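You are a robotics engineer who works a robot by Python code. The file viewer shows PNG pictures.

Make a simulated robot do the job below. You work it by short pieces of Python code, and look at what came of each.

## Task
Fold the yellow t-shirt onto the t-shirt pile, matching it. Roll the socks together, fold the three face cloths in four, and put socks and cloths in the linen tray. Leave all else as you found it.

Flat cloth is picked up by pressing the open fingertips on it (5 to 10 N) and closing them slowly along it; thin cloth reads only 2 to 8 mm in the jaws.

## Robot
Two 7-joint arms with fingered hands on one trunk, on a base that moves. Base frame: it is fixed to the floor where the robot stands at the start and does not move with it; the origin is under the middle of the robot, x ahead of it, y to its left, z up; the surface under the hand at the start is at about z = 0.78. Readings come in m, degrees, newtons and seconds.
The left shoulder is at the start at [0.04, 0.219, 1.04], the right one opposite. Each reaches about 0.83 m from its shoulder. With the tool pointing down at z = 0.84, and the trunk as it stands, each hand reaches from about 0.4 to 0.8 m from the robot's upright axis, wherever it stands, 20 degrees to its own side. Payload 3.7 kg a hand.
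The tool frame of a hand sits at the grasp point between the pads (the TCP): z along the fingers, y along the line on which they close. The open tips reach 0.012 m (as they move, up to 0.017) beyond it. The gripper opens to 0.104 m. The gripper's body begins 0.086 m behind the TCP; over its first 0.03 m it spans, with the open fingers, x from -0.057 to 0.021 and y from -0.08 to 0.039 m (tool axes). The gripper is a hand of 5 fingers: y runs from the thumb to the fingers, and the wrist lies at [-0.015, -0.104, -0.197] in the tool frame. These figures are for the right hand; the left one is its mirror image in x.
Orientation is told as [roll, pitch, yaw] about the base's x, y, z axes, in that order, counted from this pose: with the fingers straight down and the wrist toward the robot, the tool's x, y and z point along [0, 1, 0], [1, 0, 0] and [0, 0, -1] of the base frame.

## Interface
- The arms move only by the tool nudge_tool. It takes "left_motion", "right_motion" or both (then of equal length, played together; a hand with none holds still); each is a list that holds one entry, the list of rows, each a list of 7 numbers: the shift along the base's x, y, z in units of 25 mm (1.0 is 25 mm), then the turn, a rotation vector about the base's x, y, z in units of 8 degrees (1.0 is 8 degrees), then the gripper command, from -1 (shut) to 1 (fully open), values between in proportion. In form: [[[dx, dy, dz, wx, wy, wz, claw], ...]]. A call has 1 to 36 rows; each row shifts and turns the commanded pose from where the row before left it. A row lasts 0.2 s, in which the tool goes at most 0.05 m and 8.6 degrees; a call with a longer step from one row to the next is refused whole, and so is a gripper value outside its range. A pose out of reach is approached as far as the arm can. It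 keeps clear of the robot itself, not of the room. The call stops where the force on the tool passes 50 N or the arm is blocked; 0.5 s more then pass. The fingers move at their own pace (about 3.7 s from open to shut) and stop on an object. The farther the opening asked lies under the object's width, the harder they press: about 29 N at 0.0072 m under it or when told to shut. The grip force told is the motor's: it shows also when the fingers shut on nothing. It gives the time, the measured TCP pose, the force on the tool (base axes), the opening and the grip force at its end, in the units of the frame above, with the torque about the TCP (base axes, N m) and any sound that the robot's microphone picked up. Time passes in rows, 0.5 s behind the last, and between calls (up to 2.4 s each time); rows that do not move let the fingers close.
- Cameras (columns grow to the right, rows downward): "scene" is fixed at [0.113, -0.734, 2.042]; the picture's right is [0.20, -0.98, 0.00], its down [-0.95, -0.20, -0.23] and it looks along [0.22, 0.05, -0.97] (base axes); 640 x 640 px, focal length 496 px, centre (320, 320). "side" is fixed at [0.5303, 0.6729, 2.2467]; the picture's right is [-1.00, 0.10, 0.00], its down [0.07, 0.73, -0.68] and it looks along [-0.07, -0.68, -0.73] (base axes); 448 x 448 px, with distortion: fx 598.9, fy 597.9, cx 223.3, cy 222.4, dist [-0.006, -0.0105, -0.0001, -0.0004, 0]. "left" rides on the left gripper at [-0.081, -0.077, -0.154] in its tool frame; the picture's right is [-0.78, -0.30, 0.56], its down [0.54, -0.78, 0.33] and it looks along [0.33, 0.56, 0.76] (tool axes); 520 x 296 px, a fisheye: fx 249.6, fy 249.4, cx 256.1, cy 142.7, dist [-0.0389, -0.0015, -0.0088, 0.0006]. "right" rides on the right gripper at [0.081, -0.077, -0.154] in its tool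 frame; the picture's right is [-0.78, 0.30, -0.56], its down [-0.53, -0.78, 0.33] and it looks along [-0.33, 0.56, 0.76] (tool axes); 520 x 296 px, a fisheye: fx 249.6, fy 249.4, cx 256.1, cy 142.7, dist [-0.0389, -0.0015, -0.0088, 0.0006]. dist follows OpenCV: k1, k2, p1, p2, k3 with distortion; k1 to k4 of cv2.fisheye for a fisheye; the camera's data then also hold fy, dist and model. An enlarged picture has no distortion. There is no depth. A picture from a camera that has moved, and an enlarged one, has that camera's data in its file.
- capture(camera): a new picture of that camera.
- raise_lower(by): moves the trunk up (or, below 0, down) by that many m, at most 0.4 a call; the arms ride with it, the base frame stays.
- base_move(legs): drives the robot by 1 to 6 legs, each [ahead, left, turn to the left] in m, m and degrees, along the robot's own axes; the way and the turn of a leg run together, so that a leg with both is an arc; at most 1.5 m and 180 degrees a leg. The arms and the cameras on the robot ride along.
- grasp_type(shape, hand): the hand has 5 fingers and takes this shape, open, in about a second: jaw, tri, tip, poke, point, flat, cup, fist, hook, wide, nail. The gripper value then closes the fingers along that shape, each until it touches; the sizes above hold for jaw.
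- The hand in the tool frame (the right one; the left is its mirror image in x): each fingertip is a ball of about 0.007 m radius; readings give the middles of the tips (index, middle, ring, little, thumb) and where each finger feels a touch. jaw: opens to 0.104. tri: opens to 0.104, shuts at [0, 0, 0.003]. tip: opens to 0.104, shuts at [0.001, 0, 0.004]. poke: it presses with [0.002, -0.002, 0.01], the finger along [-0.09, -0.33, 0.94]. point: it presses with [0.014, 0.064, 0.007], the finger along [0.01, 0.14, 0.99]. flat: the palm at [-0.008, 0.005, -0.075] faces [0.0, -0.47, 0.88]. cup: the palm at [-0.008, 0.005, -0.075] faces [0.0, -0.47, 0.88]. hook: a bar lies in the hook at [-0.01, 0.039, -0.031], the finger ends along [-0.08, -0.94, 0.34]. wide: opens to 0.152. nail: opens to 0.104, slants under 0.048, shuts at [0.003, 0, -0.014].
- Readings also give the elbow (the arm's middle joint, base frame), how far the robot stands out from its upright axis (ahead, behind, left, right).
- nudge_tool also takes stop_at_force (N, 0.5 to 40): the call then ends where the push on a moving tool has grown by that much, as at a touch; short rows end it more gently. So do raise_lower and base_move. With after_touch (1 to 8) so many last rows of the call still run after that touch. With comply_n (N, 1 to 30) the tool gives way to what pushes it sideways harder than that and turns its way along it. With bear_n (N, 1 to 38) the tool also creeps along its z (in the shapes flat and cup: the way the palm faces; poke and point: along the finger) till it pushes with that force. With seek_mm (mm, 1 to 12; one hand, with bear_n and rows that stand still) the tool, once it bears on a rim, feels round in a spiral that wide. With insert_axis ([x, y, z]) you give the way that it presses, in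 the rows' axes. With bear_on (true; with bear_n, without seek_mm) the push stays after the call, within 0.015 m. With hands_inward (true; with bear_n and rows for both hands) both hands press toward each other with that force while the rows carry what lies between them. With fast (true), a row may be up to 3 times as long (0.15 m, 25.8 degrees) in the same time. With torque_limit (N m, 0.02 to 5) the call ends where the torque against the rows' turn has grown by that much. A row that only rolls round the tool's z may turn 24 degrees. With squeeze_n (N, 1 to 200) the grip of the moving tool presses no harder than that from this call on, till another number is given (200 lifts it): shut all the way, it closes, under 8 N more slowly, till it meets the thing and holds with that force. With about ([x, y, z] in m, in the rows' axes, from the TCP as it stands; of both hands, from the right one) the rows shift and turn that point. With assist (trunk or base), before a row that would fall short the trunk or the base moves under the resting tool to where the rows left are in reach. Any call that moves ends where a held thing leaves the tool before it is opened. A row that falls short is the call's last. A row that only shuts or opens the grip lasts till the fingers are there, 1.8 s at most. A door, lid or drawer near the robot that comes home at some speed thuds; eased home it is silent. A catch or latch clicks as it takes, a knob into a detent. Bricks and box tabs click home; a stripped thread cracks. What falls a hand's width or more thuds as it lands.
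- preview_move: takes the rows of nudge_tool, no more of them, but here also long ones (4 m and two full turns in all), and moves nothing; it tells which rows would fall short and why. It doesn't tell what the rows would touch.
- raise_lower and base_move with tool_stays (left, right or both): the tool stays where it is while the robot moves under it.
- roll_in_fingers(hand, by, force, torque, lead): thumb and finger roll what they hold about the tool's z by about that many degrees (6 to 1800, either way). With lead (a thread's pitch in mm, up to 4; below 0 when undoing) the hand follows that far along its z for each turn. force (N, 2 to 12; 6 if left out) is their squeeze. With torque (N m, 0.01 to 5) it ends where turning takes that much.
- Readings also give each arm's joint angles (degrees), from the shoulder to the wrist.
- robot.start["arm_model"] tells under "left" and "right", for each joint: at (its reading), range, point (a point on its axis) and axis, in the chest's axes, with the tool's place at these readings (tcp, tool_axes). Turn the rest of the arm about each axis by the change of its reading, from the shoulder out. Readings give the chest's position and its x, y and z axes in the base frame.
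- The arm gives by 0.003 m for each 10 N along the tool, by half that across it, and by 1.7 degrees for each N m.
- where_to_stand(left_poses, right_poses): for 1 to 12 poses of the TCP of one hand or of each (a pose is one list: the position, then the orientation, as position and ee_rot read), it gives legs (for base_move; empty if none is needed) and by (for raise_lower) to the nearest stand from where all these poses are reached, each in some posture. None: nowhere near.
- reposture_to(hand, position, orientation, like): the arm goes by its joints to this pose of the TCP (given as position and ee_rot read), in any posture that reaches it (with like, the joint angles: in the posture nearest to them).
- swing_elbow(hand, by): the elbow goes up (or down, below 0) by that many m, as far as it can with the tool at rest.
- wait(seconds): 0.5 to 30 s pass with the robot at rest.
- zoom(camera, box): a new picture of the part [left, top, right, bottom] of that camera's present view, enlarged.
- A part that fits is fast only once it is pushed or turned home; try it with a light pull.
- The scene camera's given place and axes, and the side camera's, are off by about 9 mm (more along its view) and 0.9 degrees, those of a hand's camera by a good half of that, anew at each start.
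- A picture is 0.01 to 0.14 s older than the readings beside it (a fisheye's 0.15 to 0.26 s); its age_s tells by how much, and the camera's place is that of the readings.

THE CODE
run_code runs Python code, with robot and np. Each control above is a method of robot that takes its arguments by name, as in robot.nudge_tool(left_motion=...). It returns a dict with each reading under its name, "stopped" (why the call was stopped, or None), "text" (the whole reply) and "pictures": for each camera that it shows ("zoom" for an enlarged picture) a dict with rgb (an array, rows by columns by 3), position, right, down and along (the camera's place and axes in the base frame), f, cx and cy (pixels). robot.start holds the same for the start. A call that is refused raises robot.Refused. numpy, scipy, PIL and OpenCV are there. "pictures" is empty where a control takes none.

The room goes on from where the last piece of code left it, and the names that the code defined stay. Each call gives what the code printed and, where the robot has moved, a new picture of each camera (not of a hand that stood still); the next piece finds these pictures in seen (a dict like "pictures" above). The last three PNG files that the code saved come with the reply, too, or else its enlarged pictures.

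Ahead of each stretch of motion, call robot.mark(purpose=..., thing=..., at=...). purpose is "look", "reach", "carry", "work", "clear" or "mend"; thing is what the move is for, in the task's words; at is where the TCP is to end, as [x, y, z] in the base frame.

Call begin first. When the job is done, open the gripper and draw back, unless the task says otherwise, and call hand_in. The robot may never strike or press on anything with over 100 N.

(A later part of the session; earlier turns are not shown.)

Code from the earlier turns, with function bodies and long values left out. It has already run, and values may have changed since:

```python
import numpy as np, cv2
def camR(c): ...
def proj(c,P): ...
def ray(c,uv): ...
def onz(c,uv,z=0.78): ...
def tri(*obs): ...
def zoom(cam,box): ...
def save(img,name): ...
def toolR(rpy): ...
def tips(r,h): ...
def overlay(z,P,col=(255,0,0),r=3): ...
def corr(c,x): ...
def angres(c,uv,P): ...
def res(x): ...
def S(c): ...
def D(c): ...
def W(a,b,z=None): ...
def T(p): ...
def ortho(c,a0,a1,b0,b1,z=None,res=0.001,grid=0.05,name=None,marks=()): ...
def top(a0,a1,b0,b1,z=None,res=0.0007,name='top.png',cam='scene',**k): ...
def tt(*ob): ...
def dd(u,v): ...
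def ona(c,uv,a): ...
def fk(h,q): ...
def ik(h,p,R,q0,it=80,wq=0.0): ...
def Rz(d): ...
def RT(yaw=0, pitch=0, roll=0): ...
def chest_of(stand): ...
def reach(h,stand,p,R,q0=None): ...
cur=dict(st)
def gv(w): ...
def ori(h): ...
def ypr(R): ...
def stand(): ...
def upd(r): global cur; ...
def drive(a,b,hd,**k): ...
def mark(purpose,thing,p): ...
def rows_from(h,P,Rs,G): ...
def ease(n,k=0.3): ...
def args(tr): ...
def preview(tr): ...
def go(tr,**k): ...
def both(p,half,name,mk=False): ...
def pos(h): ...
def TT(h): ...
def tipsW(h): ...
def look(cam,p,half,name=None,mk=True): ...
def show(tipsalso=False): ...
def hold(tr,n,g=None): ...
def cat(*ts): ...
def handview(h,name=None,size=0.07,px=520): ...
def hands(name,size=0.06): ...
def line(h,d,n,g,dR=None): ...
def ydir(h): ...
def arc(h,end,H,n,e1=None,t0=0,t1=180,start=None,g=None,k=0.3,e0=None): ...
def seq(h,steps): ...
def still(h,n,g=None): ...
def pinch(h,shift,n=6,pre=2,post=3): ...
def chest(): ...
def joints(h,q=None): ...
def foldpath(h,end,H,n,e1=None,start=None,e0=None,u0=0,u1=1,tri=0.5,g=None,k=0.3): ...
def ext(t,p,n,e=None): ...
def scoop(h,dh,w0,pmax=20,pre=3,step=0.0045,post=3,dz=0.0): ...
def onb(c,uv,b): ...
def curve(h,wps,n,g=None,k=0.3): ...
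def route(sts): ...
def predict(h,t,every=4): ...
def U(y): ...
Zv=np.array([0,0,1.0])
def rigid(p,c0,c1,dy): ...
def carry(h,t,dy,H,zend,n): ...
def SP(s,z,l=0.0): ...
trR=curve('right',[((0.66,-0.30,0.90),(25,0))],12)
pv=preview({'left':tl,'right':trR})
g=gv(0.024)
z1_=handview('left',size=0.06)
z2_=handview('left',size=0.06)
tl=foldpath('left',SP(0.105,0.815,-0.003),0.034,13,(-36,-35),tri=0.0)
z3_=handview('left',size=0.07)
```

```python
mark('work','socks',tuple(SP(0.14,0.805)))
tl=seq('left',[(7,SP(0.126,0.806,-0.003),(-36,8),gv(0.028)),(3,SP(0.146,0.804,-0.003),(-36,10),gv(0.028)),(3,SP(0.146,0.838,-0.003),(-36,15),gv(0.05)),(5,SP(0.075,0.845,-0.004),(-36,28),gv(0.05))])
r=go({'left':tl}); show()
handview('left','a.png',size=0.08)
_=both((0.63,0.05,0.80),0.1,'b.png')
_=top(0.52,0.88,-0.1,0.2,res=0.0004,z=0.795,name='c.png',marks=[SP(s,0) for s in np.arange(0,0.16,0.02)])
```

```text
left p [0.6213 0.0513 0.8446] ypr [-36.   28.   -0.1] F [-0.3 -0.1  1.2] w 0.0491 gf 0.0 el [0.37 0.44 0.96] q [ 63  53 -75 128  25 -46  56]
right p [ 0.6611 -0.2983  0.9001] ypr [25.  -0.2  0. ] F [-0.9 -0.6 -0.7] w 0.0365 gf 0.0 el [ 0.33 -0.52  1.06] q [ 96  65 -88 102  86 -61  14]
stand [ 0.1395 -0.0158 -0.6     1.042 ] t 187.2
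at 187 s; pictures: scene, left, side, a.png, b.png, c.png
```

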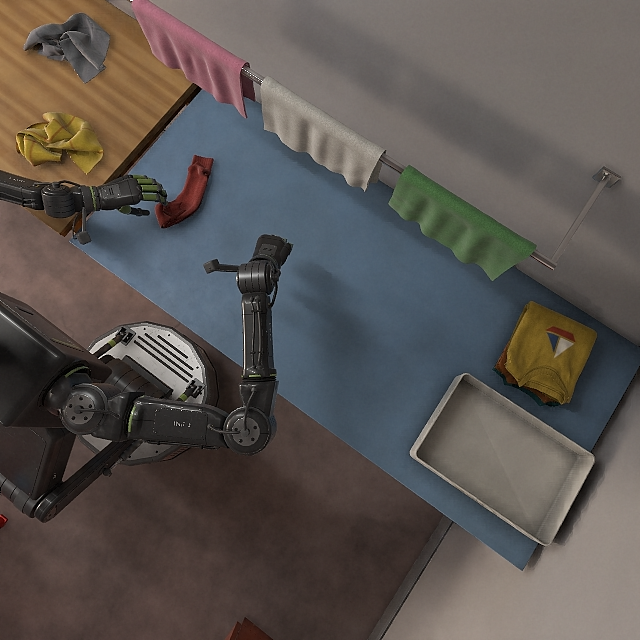

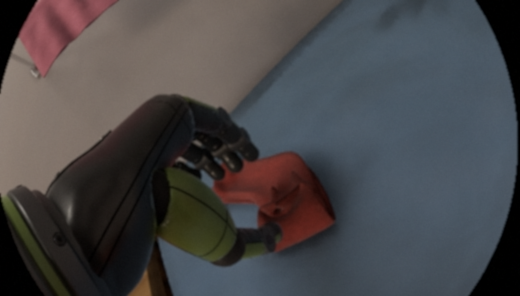

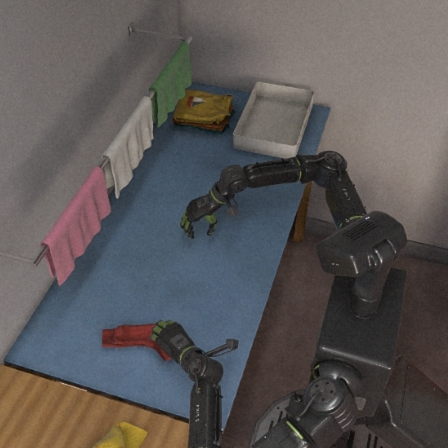

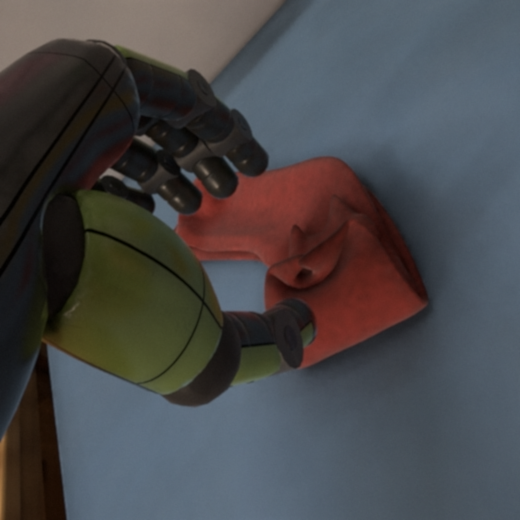

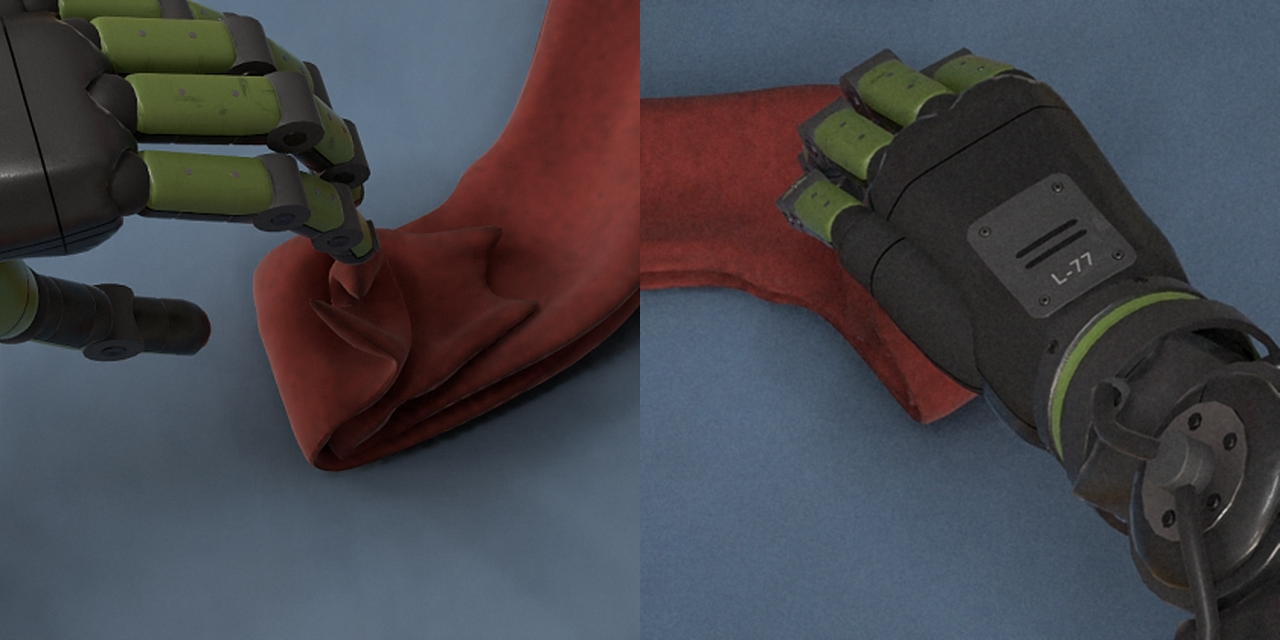

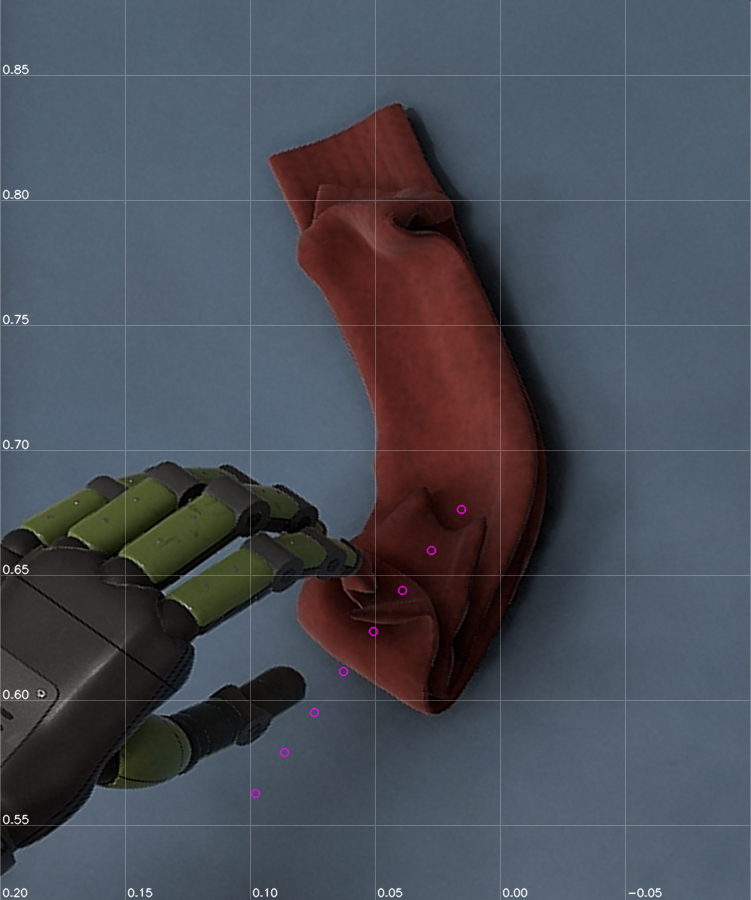

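```python
g=gv(0.049)
mark('work','socks',tuple(SP(0.14,0.815)))
r=go({'left':curve('left',[(SP(0.079,0.825,-0.009),(-36,12)),(SP(0.079,0.803,-0.009),(-36,7))],7,g=g)})
r=go({'left':still('left',6)},bear_n=5); show(); print(TT('left'))
z1_=handview('left',size=0.06)
Fz=TT('left')[:2,2].mean(); dh=max(0.002,Fz-0.7855+0.0015); print(dh)
r=go({'left':scoop('left',dh,0.049,pmax=25,pre=2)},bear_n=6,squeeze_n=15); show()
z2_=handview('left',size=0.06)
save(np.hstack([z1_['rgb'],z2_['rgb']]),'a.png')
_=both((0.64,0.04,0.80),0.1,'b.png')
```

```text
left p [0.6222 0.0434 0.7941] ypr [-36.1   7.   -0.1] F [-0.3 -0.6  1.1] w 0.0493 gf 0.0 el [0.42 0.4  0.97] q [ 72  43 -81 117  48 -58  44]
right p [ 0.6607 -0.2984  0.9001] ypr [25.1 -0.2  0. ] F [-0.8 -0.2 -0.5] w 0.0365 gf 0.1 el [ 0.33 -0.52  1.06] q [ 96  65 -88 102  86 -61  14]
stand [ 0.1395 -0.0158 -0.6     1.042 ] t 190.7
[[0.6435 0.0196 0.7937]
 [0.6547 0.0336 0.7937]
 [0.6637 0.0471 0.7971]
 [0.6739 0.0593 0.8106]
 [0.5963 0.0622 0.7871]]
0.009704398329723194
left p [0.6388 0.0304 0.7892] ypr [-36.1  24.8   0. ] F [-0.8  0.4  5.2] w 0.0123 gf 15.0 el [0.39 0.42 0.92] q [ 58  46 -77 119  21 -44  54]
right p [ 0.6606 -0.2984  0.9001] ypr [25.  -0.2  0. ] F [-0.6 -0.7 -0.3] w 0.0365 gf 0.0 el [ 0.33 -0.52  1.06] q [ 96  65 -88 102  86 -61  14]
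stand [ 0.1395 -0.0158 -0.6     1.0421] t 193.6
at 194 s; pictures: scene, left, side, a.png, b.png
```

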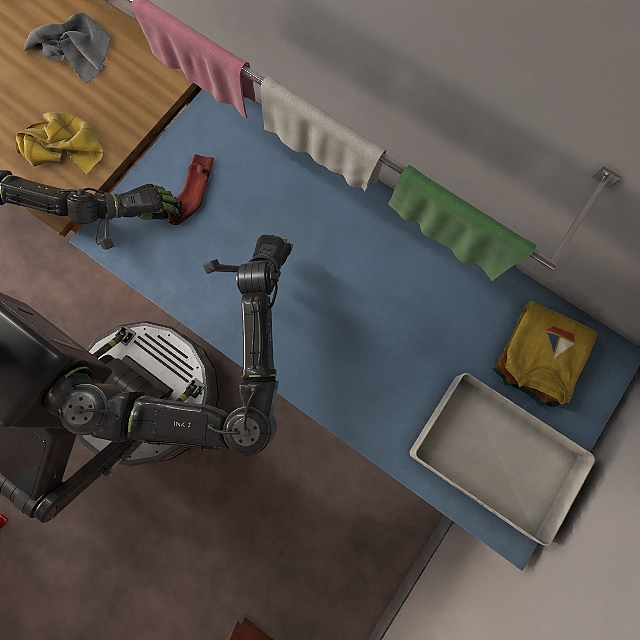

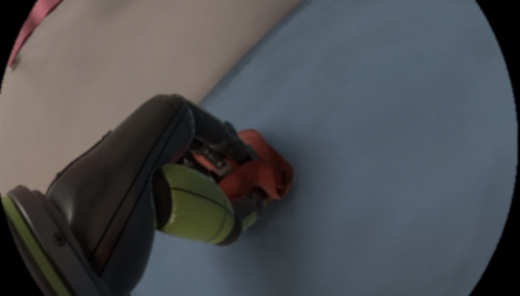

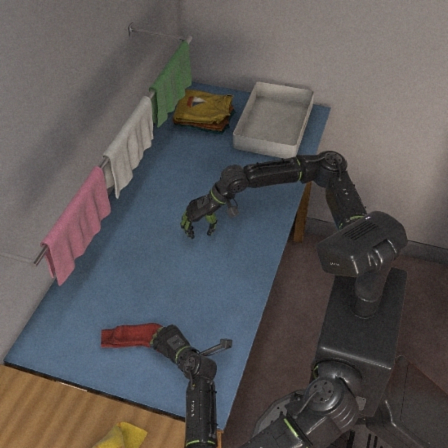

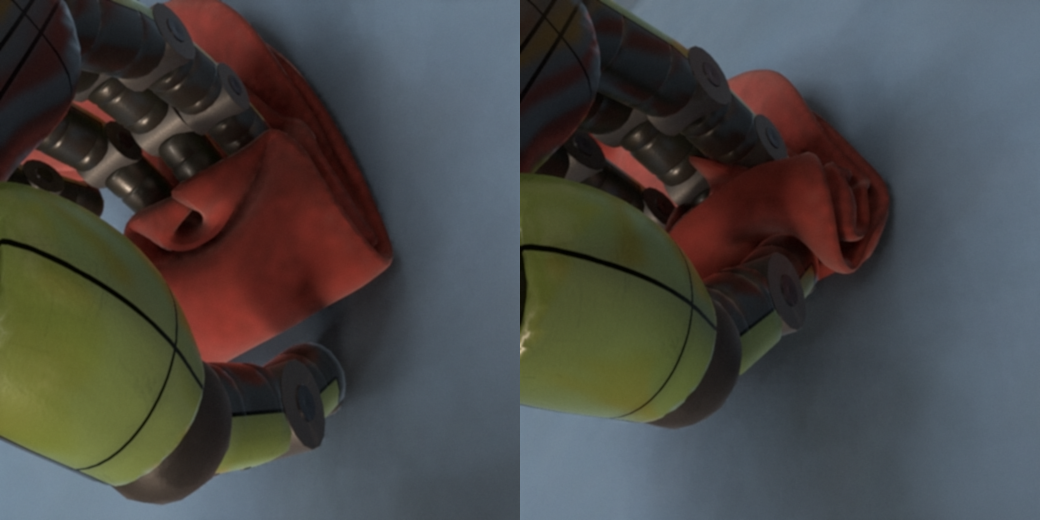

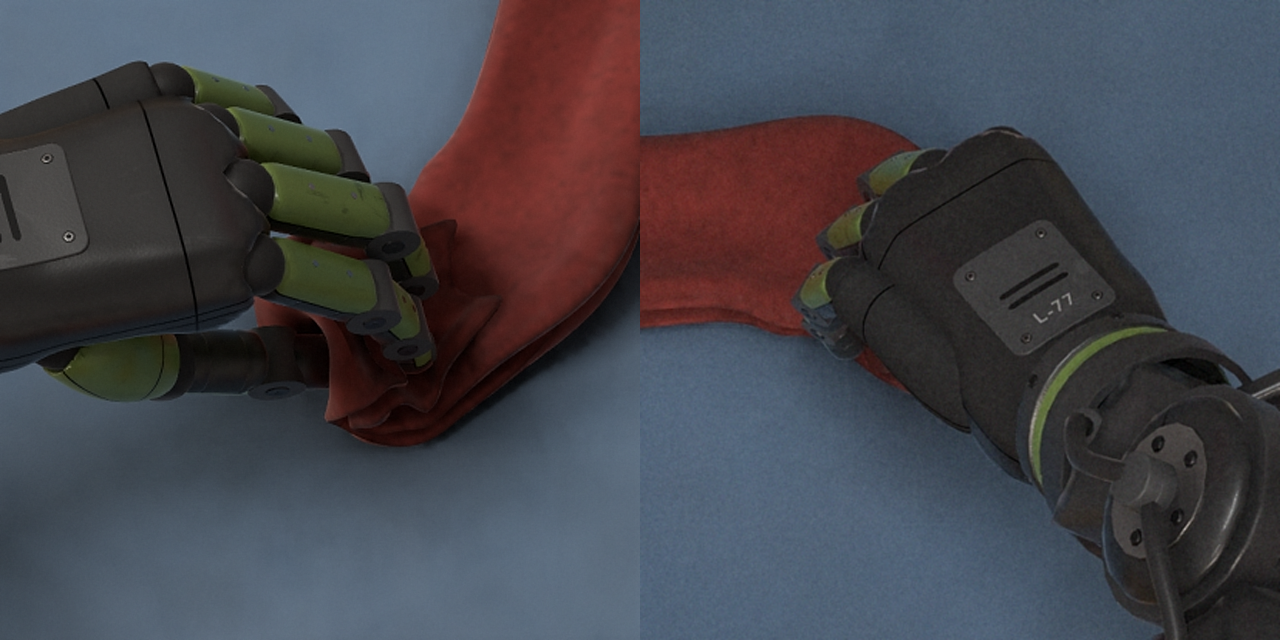

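```python
def tippose(th,fi_z,w,yaw):
    """TCP pose that puts the thumb tip at th and the finger tips at height fi_z, at opening w"""
    d=w+0.014; pt=np.degrees(np.arcsin(np.clip((fi_z-th[2])/d,-0.8,0.8))); R=RT(yaw,pt)
    return np.array(th)-R@np.array([0,-d/2,0.003]),(yaw,pt)
p0=pos('left'); u2=U(-27)
end=(p0+0.038*u2)*[1,1,0]+0.811*Zv
tl=foldpath('left',end,0.014,14,(-25,-48),tri=0.0)
pv=preview({'left':tl})
r=go({'left':tl}); show(); print(TT('left'))
z1_=handview('left',size=0.07)
s1_=both((0.67,0.03,0.80),0.1,'b.png')
save(z1_['rgb'],'a.png')
```

```text
every row is in reach
left fingertips at the last pose, as now bent (base frame): [[0.621, -0.265, 0.795], [0.633, -0.253, 0.796], [0.645, -0.242, 0.803], [0.663, -0.24, 0.809], [0.618, -0.255, 0.812]]
left p [0.6745 0.0129 0.8084] ypr [-25.3 -48.   -0.1] F [-0.9 -1.5 -0.1] w 0.0044 gf 15.0 el [0.5  0.15 1.02] q [  86   -6  -82   29   83 -101   10]
right p [ 0.6607 -0.299   0.8999] ypr [25.  -0.2  0. ] F [-0.9 -0.4 -0.5] w 0.0365 gf 0.1 el [ 0.33 -0.52  1.06] q [ 96  65 -87 103  86 -62  14]
stand [ 0.1395 -0.0158 -0.6     1.0421] t 196.7
[[0.6746 0.0046 0.7983]
 [0.6822 0.02   0.7981]
 [0.689  0.0365 0.8051]
 [0.7039 0.0452 0.8116]
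 [0.6672 0.015  0.8134]]
at 197 s; pictures: scene, left, side, b.png, a.png
```

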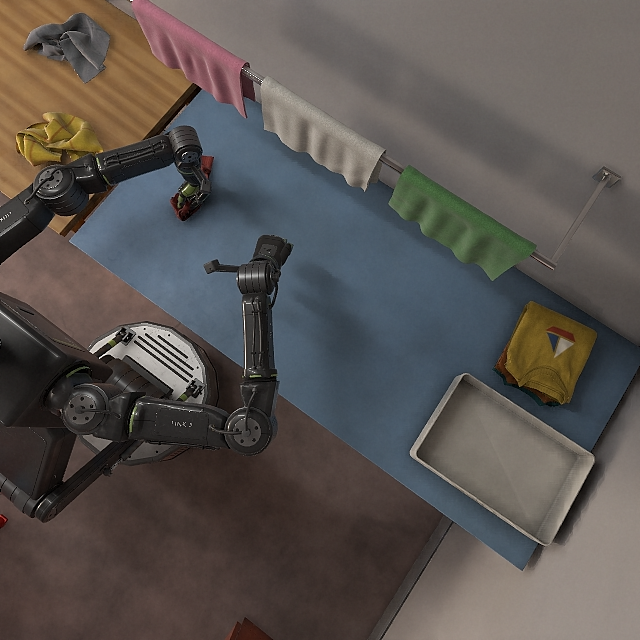

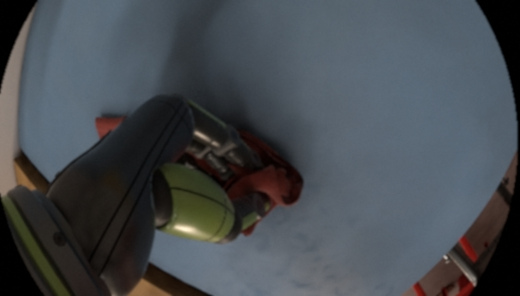

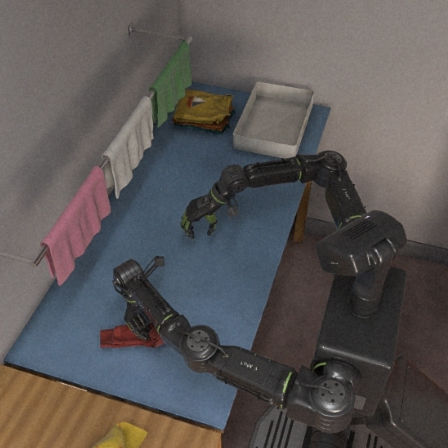

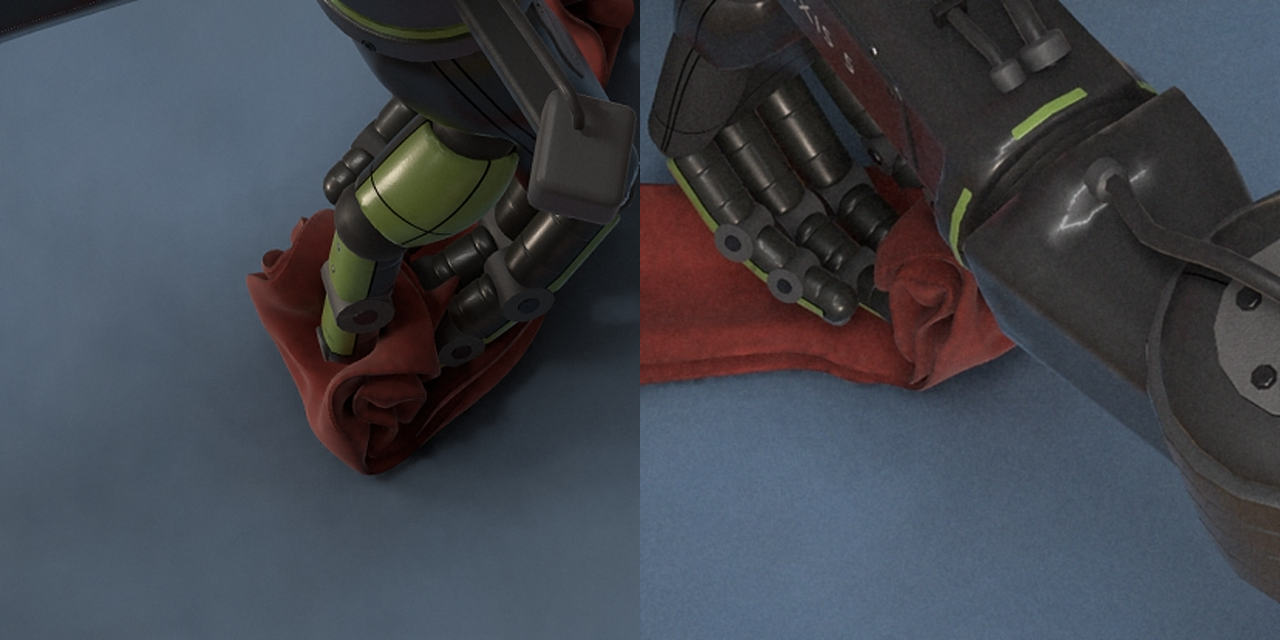

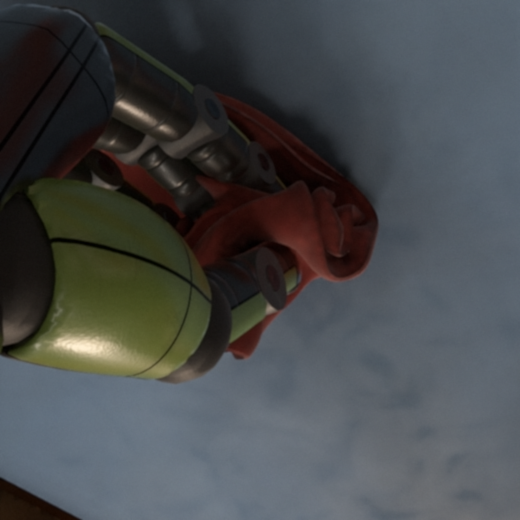

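```python
def release_roll(h,yaw0,yaw1,w1,push,zth,zfi,n=8,npush=3):
    th0=TT(h)[4]; fi0=TT(h)[:2,2].mean(); w0=max(cur[h+'_width'],0.004); P=[];Rs=[];G=[]
    e0=ypr(ori(h)); p0=pos(h)
    for i in range(1,n+npush+1):
        s=min(1,i/n); s2=i/(n+npush); y=yaw0+(yaw1-yaw0)*s2
        th=th0*[1,1,0]+push*s2*U((yaw0+y)/2)+(th0[2]+(zth-th0[2])*s)*Zv
        w=w0+(w1-w0)*s; p,e=tippose(th,fi0+(zfi-fi0)*s,w,y)
        P.append(p); Rs.append(e); G.append(gv(w1))
    # keep each turn within a row's limit
    pit=e0[1]; out=[]
    for k,(p,e) in enumerate(zip(P,Rs)):
        pit=pit+np.clip(e[1]-pit,-7.5,7.5); out.append(RT(e[0],pit))
    return np.array(P),out,G
t1=release_roll('left',-25,-14,0.046,0.028,0.806,0.803)
print(np.c_[t1[0],[ypr(R)[1] for R in t1[1]]].round(3))
pe=t1[0][-1]
t2=ext(t1,pe+0.035*Zv,3,(-12,2)); t2=ext(t2,(0.69,0.018,0.85),4,(-10,12))
t2=(t2[0],t2[1],t2[2][:-7]+[gv(0.06)]*7)
r=go({'left':t2}); show()
handview('left','a.png',size=0.08)
_=both((0.69,0.02,0.80),0.1,'b.png')
_=top(0.56,0.88,-0.1,0.2,res=0.0004,z=0.797,name='c.png')
```

```text
[[  0.68    0.009   0.808 -40.5  ]
 [  0.685   0.007   0.808 -33.   ]
 [  0.69    0.006   0.808 -25.5  ]
 [  0.695   0.004   0.808 -18.   ]
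 [  0.7     0.002   0.808 -10.5  ]
 [  0.705   0.001   0.808  -7.01 ]
 [  0.71   -0.      0.808  -4.738]
 [  0.715  -0.001   0.807  -2.866]
 [  0.718  -0.001   0.807  -2.866]
 [  0.72   -0.002   0.807  -2.866]
 [  0.723  -0.002   0.807  -2.866]]
left p [0.6889 0.0188 0.8504] ypr [-9.9 12.1 -0.2] F [0.1 0.  0.4] w 0.0594 gf 0.1 el [0.47 0.34 1.01] q [ 83  30 -86 108  38 -75  74]
right p [ 0.6605 -0.2985  0.9   ] ypr [25.1 -0.2  0. ] F [-0.8 -0.2 -0.5] w 0.0365 gf 0.1 el [ 0.33 -0.52  1.06] q [ 96  65 -87 103  86 -61  14]
stand [ 0.1395 -0.0158 -0.6     1.0418] t 200.7
at 201 s; pictures: scene, left, side, a.png, b.png, c.png
```

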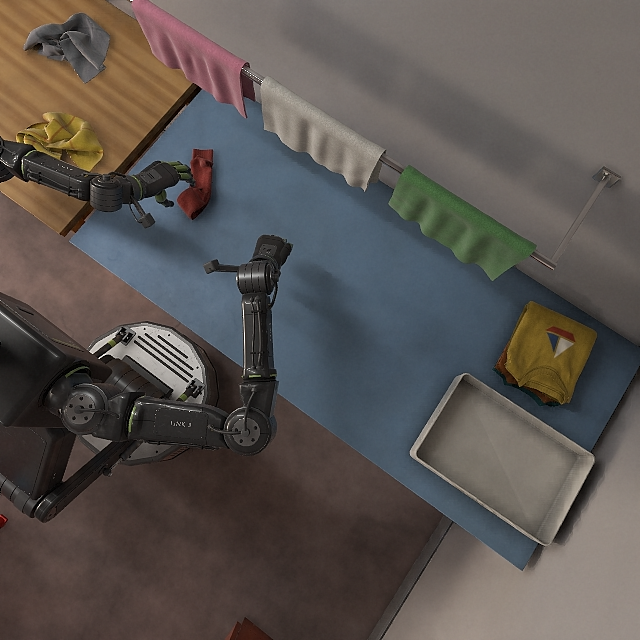

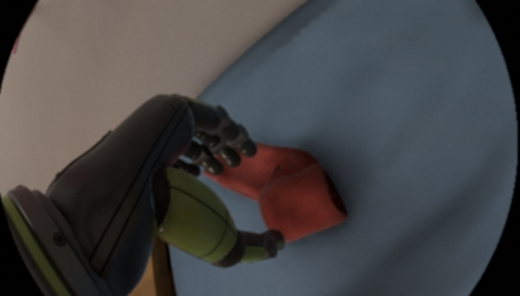

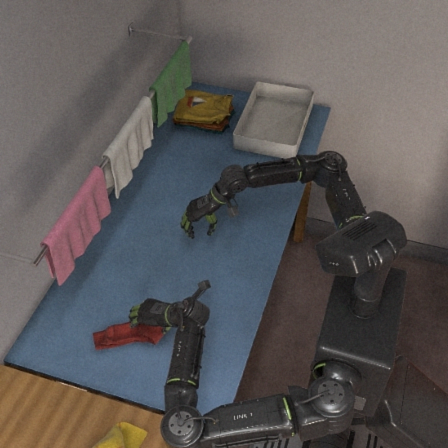

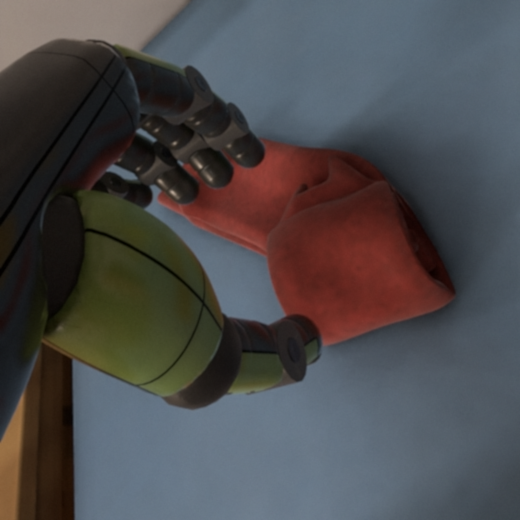

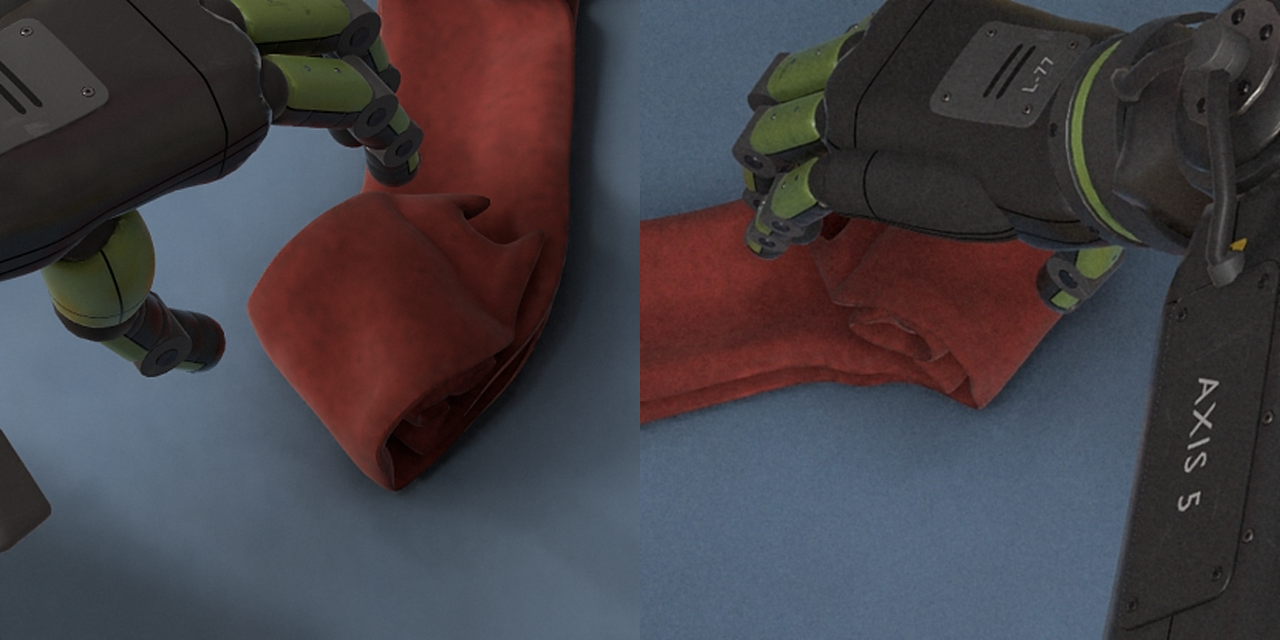

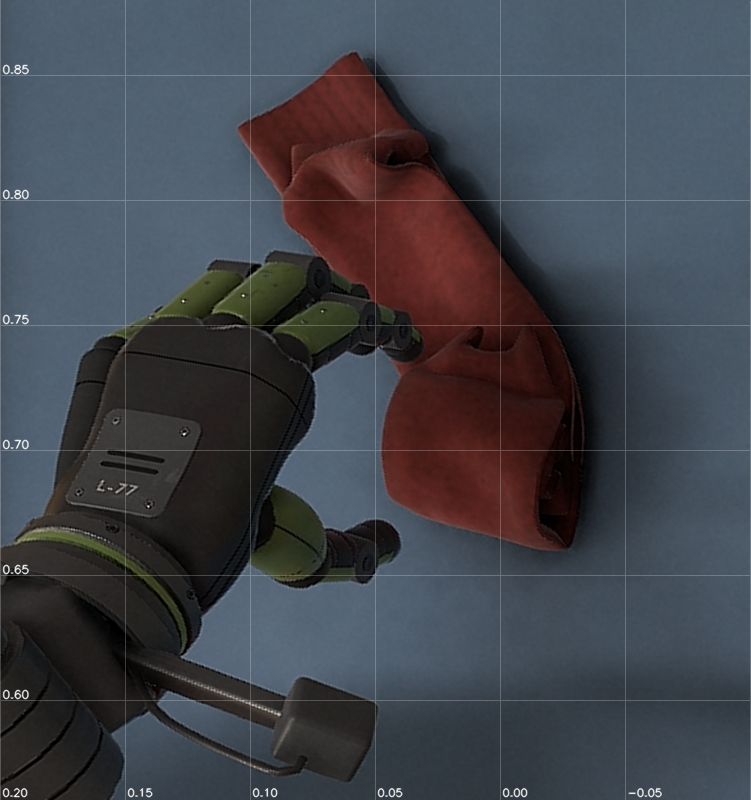

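```python
g=gv(0.070)
C=np.array([0.695,0.006,0])
mark('work','socks',(0.66,0.02,0.815))
r=go({'left':curve('left',[(C+0.825*Zv,(-10,8)),(C+0.799*Zv,(-10,4))],7,g=g)})
r=go({'left':still('left',6)},bear_n=5); show(); print(TT('left'))
z1_=handview('left',size=0.07)
Fz=TT('left')[:2,2].mean(); dh=max(0.003,Fz-0.7855+0.0015); print(dh)
r=go({'left':scoop('left',dh,0.070,pmax=25,pre=2,step=0.005,post=2)},bear_n=5,squeeze_n=12); show()
z2_=handview('left',size=0.07)
p0=pos('left')
r=go({'left':curve('left',[(p0+[-0.02,0,0.008],None),((0.61,0.005,0.80),(-22,25))],9)}); show()
z3_=handview('left',size=0.09)
save(np.hstack([z1_['rgb'],z2_['rgb'],z3_['rgb']]),'a.png')
_=both((0.66,0.02,0.80),0.11,'b.png')
_=top(0.52,0.84,-0.1,0.2,res=0.0004,z=0.79,name='c.png',marks=list(TT('left')))
```

```text
left p [0.6959 0.0056 0.7923] ypr [-9.8  4.1 -0.1] F [-0.2  0.4  4.6] w 0.0695 gf 0.1 el [0.48 0.31 0.99] q [ 79  25 -87  98  42 -73  70]
right p [ 0.6606 -0.2985  0.9   ] ypr [25.  -0.2  0. ] F [-1.  -0.3 -0.7] w 0.0365 gf 0.0 el [ 0.33 -0.52  1.06] q [ 96  65 -87 102  86 -61  14]
stand [ 0.1395 -0.0158 -0.6     1.0418] t 204.2
left_touch: [-, -, -, -, [-0.0032, -0.0485, 0.0108]]
[[ 0.7367 -0.0074  0.7914]
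 [ 0.7392  0.0088  0.7911]
 [ 0.7417  0.0272  0.7961]
 [ 0.7451  0.0405  0.8084]
 [ 0.6537  0.0124  0.786 ]]
0.007269810192406854
left p [ 0.7265 -0.0001  0.7895] ypr [-10.1  22.3   0.2] F [-0.7  0.7  4.4] w 0.0163 gf 11.7 el [0.47 0.32 0.96] q [ 73  26 -89 100  16 -67  80]
right p [ 0.6606 -0.2989  0.8999] ypr [25.  -0.1  0. ] F [-0.8 -0.4 -0.5] w 0.0365 gf 0.0 el [ 0.33 -0.52  1.06] q [ 96  65 -87 102  86 -61  14]
stand [ 0.1395 -0.0158 -0.6     1.0418] t 208.0
left p [0.6108 0.0054 0.7981] ypr [-21.6  25.   -0.2] F [-0.1  0.1  0.6] w 0.0158 gf 12.4 el [0.43 0.38 0.95] q [ 70  37 -92 127   8 -71  81]
right p [ 0.6608 -0.2988  0.8996] ypr [25.  -0.2  0. ] F [-0.8 -0.4 -0.4] w 0.0365 gf 0.2 el [ 0.33 -0.52  1.06] q [ 96  65 -87 102  86 -61  14]
stand [ 0.1395 -0.0158 -0.6     1.0413] t 210.2
at 211 s; pictures: scene, left, side, a.png, b.png, c.png
```

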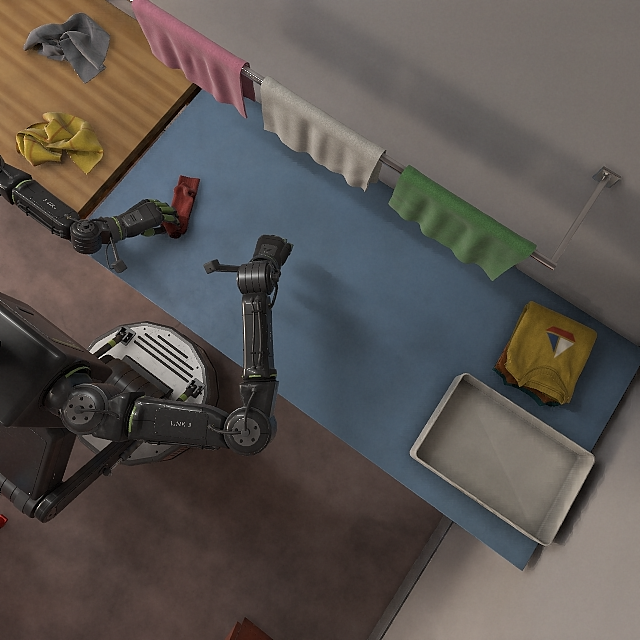

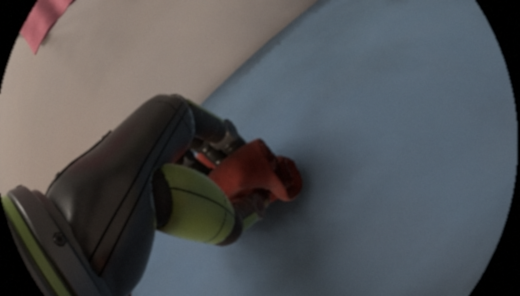

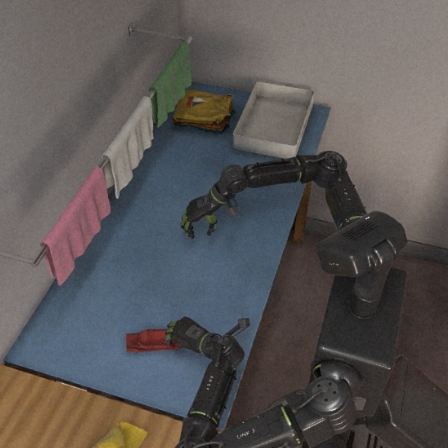

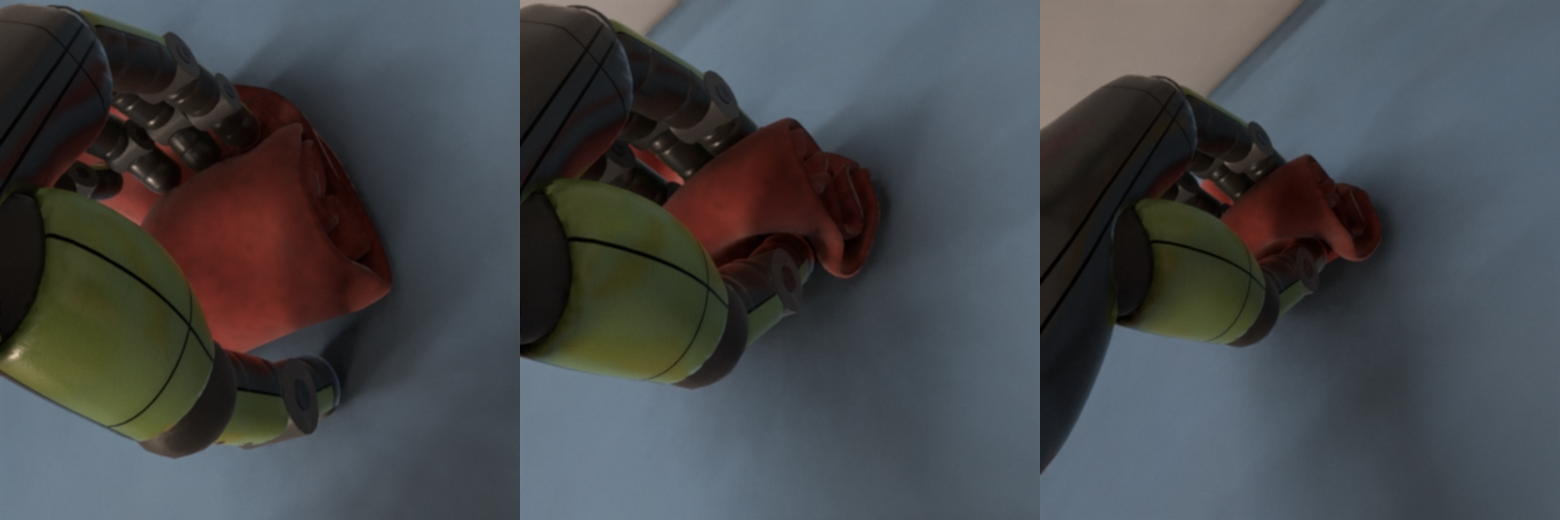

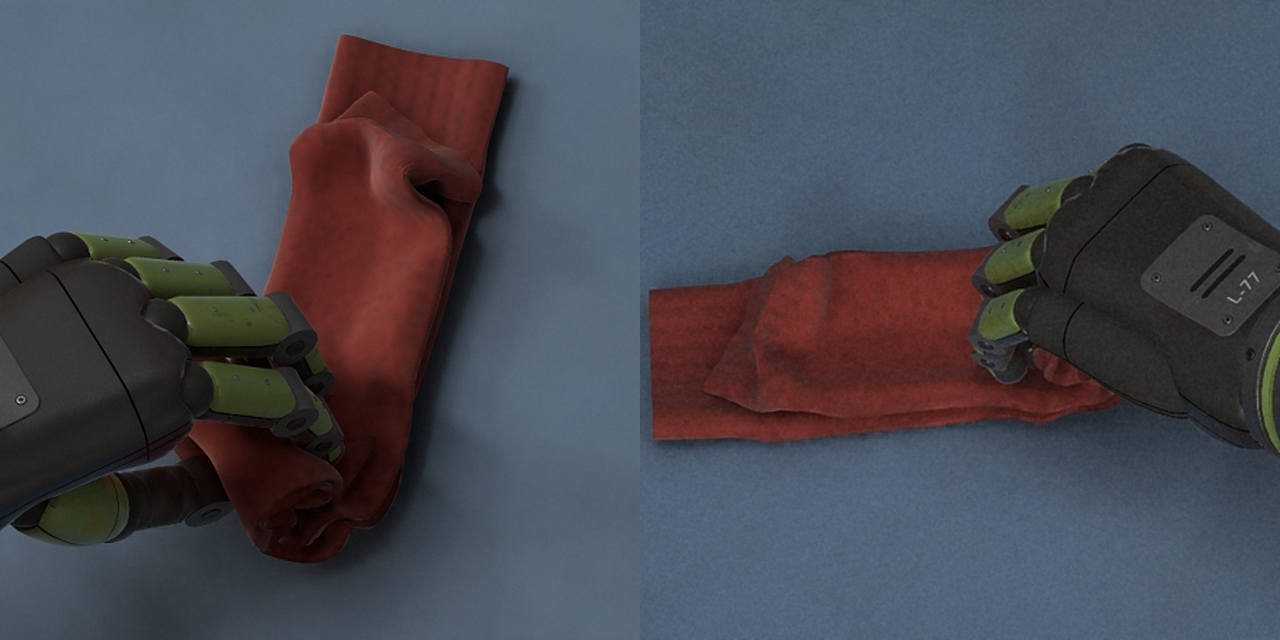

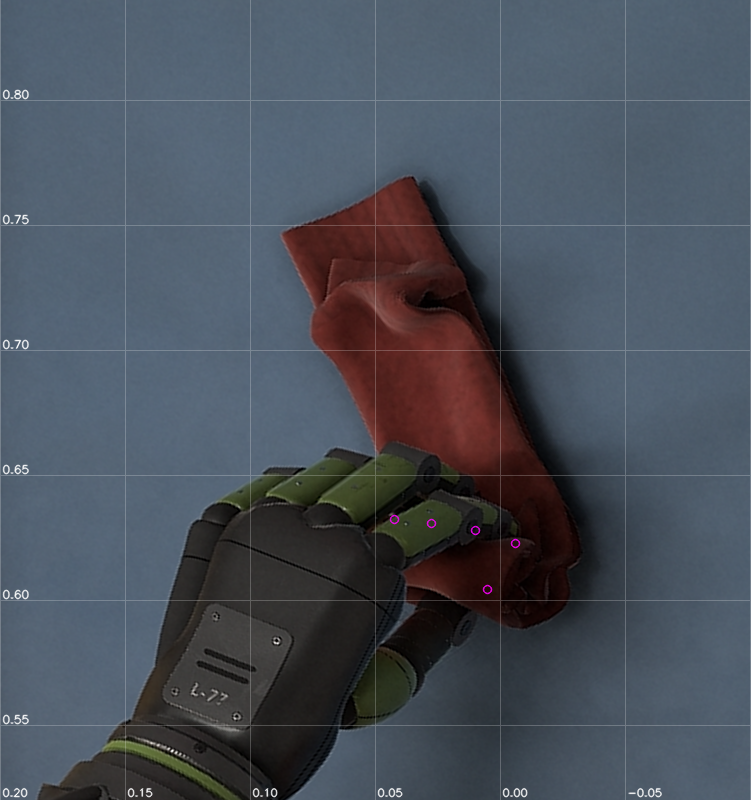

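```python
p0=pos('left'); end=(p0+0.05*U(18))*[1,1,0]+0.815*Zv
tl=foldpath('left',end,0.014,16,(16,-48),tri=0.0)
pv=preview({'left':tl})
if 'every row is in reach' in pv['text']:
    r=go({'left':tl}); show(); print(TT('left'))
handview('left','a.png',size=0.07)
_=both((0.67,0.03,0.80),0.1,'b.png')
```

```text
every row is in reach
left fingertips at the last pose, as now bent (base frame): [[0.616, -0.25, 0.802], [0.619, -0.234, 0.802], [0.62, -0.217, 0.807], [0.633, -0.204, 0.814], [0.606, -0.245, 0.82]]
left p [0.6591 0.0206 0.8156] ypr [ 15.7 -47.9  -0.1] F [-0.7 -0.9 -0.7] w 0.0114 gf 11.9 el [0.5  0.24 1.  ] q [  80   10  -72   54   83 -102   60]
right p [ 0.6607 -0.2988  0.8998] ypr [25.1 -0.2  0. ] F [-0.8 -0.4 -0.4] w 0.0365 gf 0.0 el [ 0.33 -0.52  1.06] q [ 96  65 -87 103  86 -61  14]
stand [ 0.1395 -0.0158 -0.6     1.0423] t 217.6
[[0.6666 0.0162 0.804 ]
 [0.6625 0.0329 0.8037]
 [0.657  0.0484 0.8076]
 [0.6624 0.0657 0.8155]
 [0.6519 0.02   0.8204]]
at 218 s; pictures: scene, left, side, a.png, b.png
```

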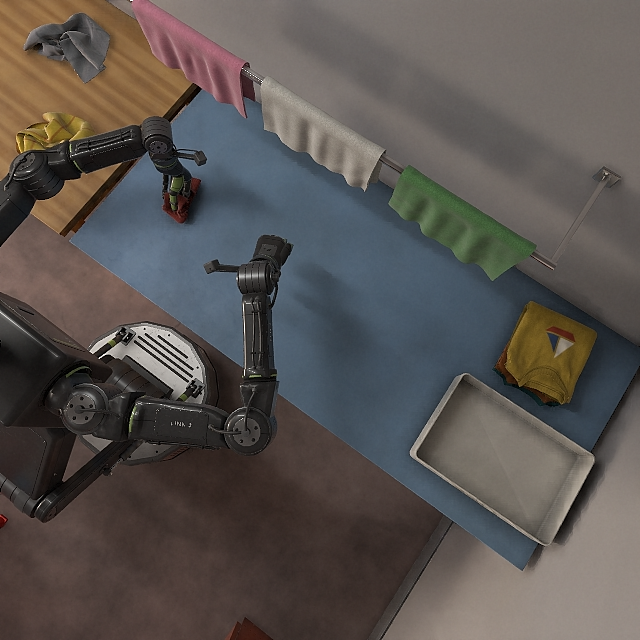

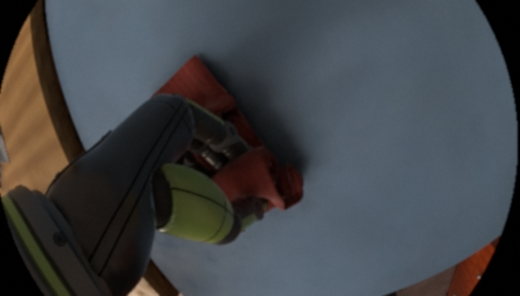

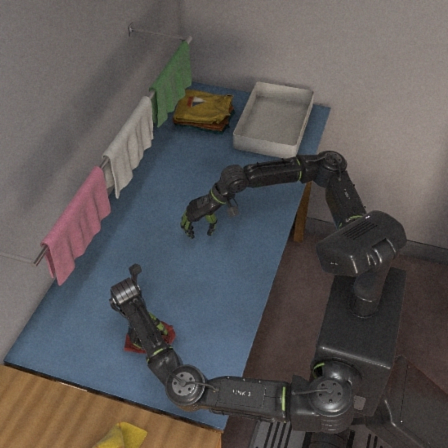

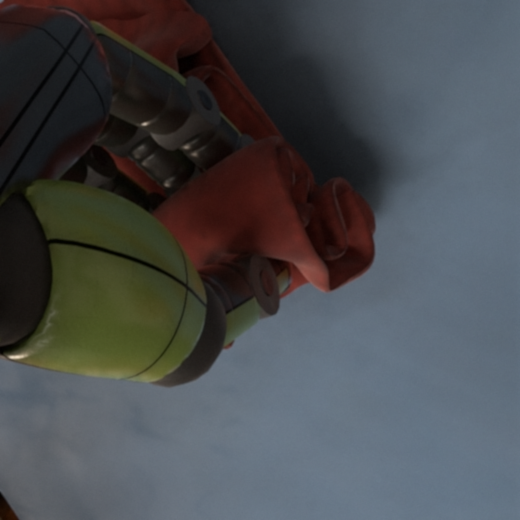

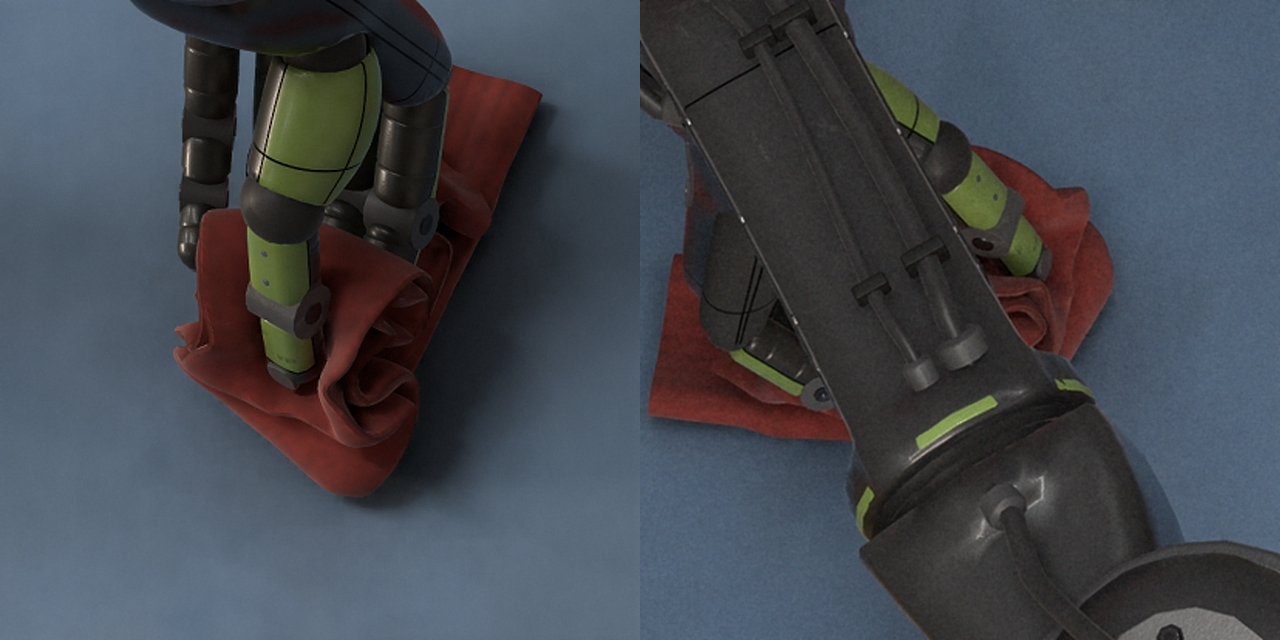

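```python
t1=release_roll('left',16,22,0.05,0.026,0.813,0.809)
pe=t1[0][-1]
t2=ext(t1,pe+0.038*Zv,3,(22,2)); t2=ext(t2,(0.668,0.025,0.86),4,(20,10))
t2=(t2[0],t2[1],t2[2][:-7]+[gv(0.08)]*7)
r=go({'left':t2}); show()
handview('left','a.png',size=0.09)
_=both((0.69,0.03,0.80),0.1,'b.png')
_=top(0.54,0.84,-0.1,0.2,res=0.0004,z=0.80,name='c.png')
```

```text
left p [0.6673 0.0254 0.8599] ypr [20.3 10.  -0. ] F [0.4 0.9 0.2] w 0.0816 gf 0.0 el [0.49 0.28 1.03] q [  88   19  -88  104   42 -103  100]
right p [ 0.6608 -0.2989  0.8997] ypr [25.  -0.2  0. ] F [-0.9 -0.4 -0.7] w 0.0365 gf 0.1 el [ 0.33 -0.52  1.06] q [ 96  65 -87 102  86 -62  14]
stand [ 0.1395 -0.0158 -0.6     1.0399] t 221.7
at 222 s; pictures: scene, left, side, a.png, b.png, c.png
```

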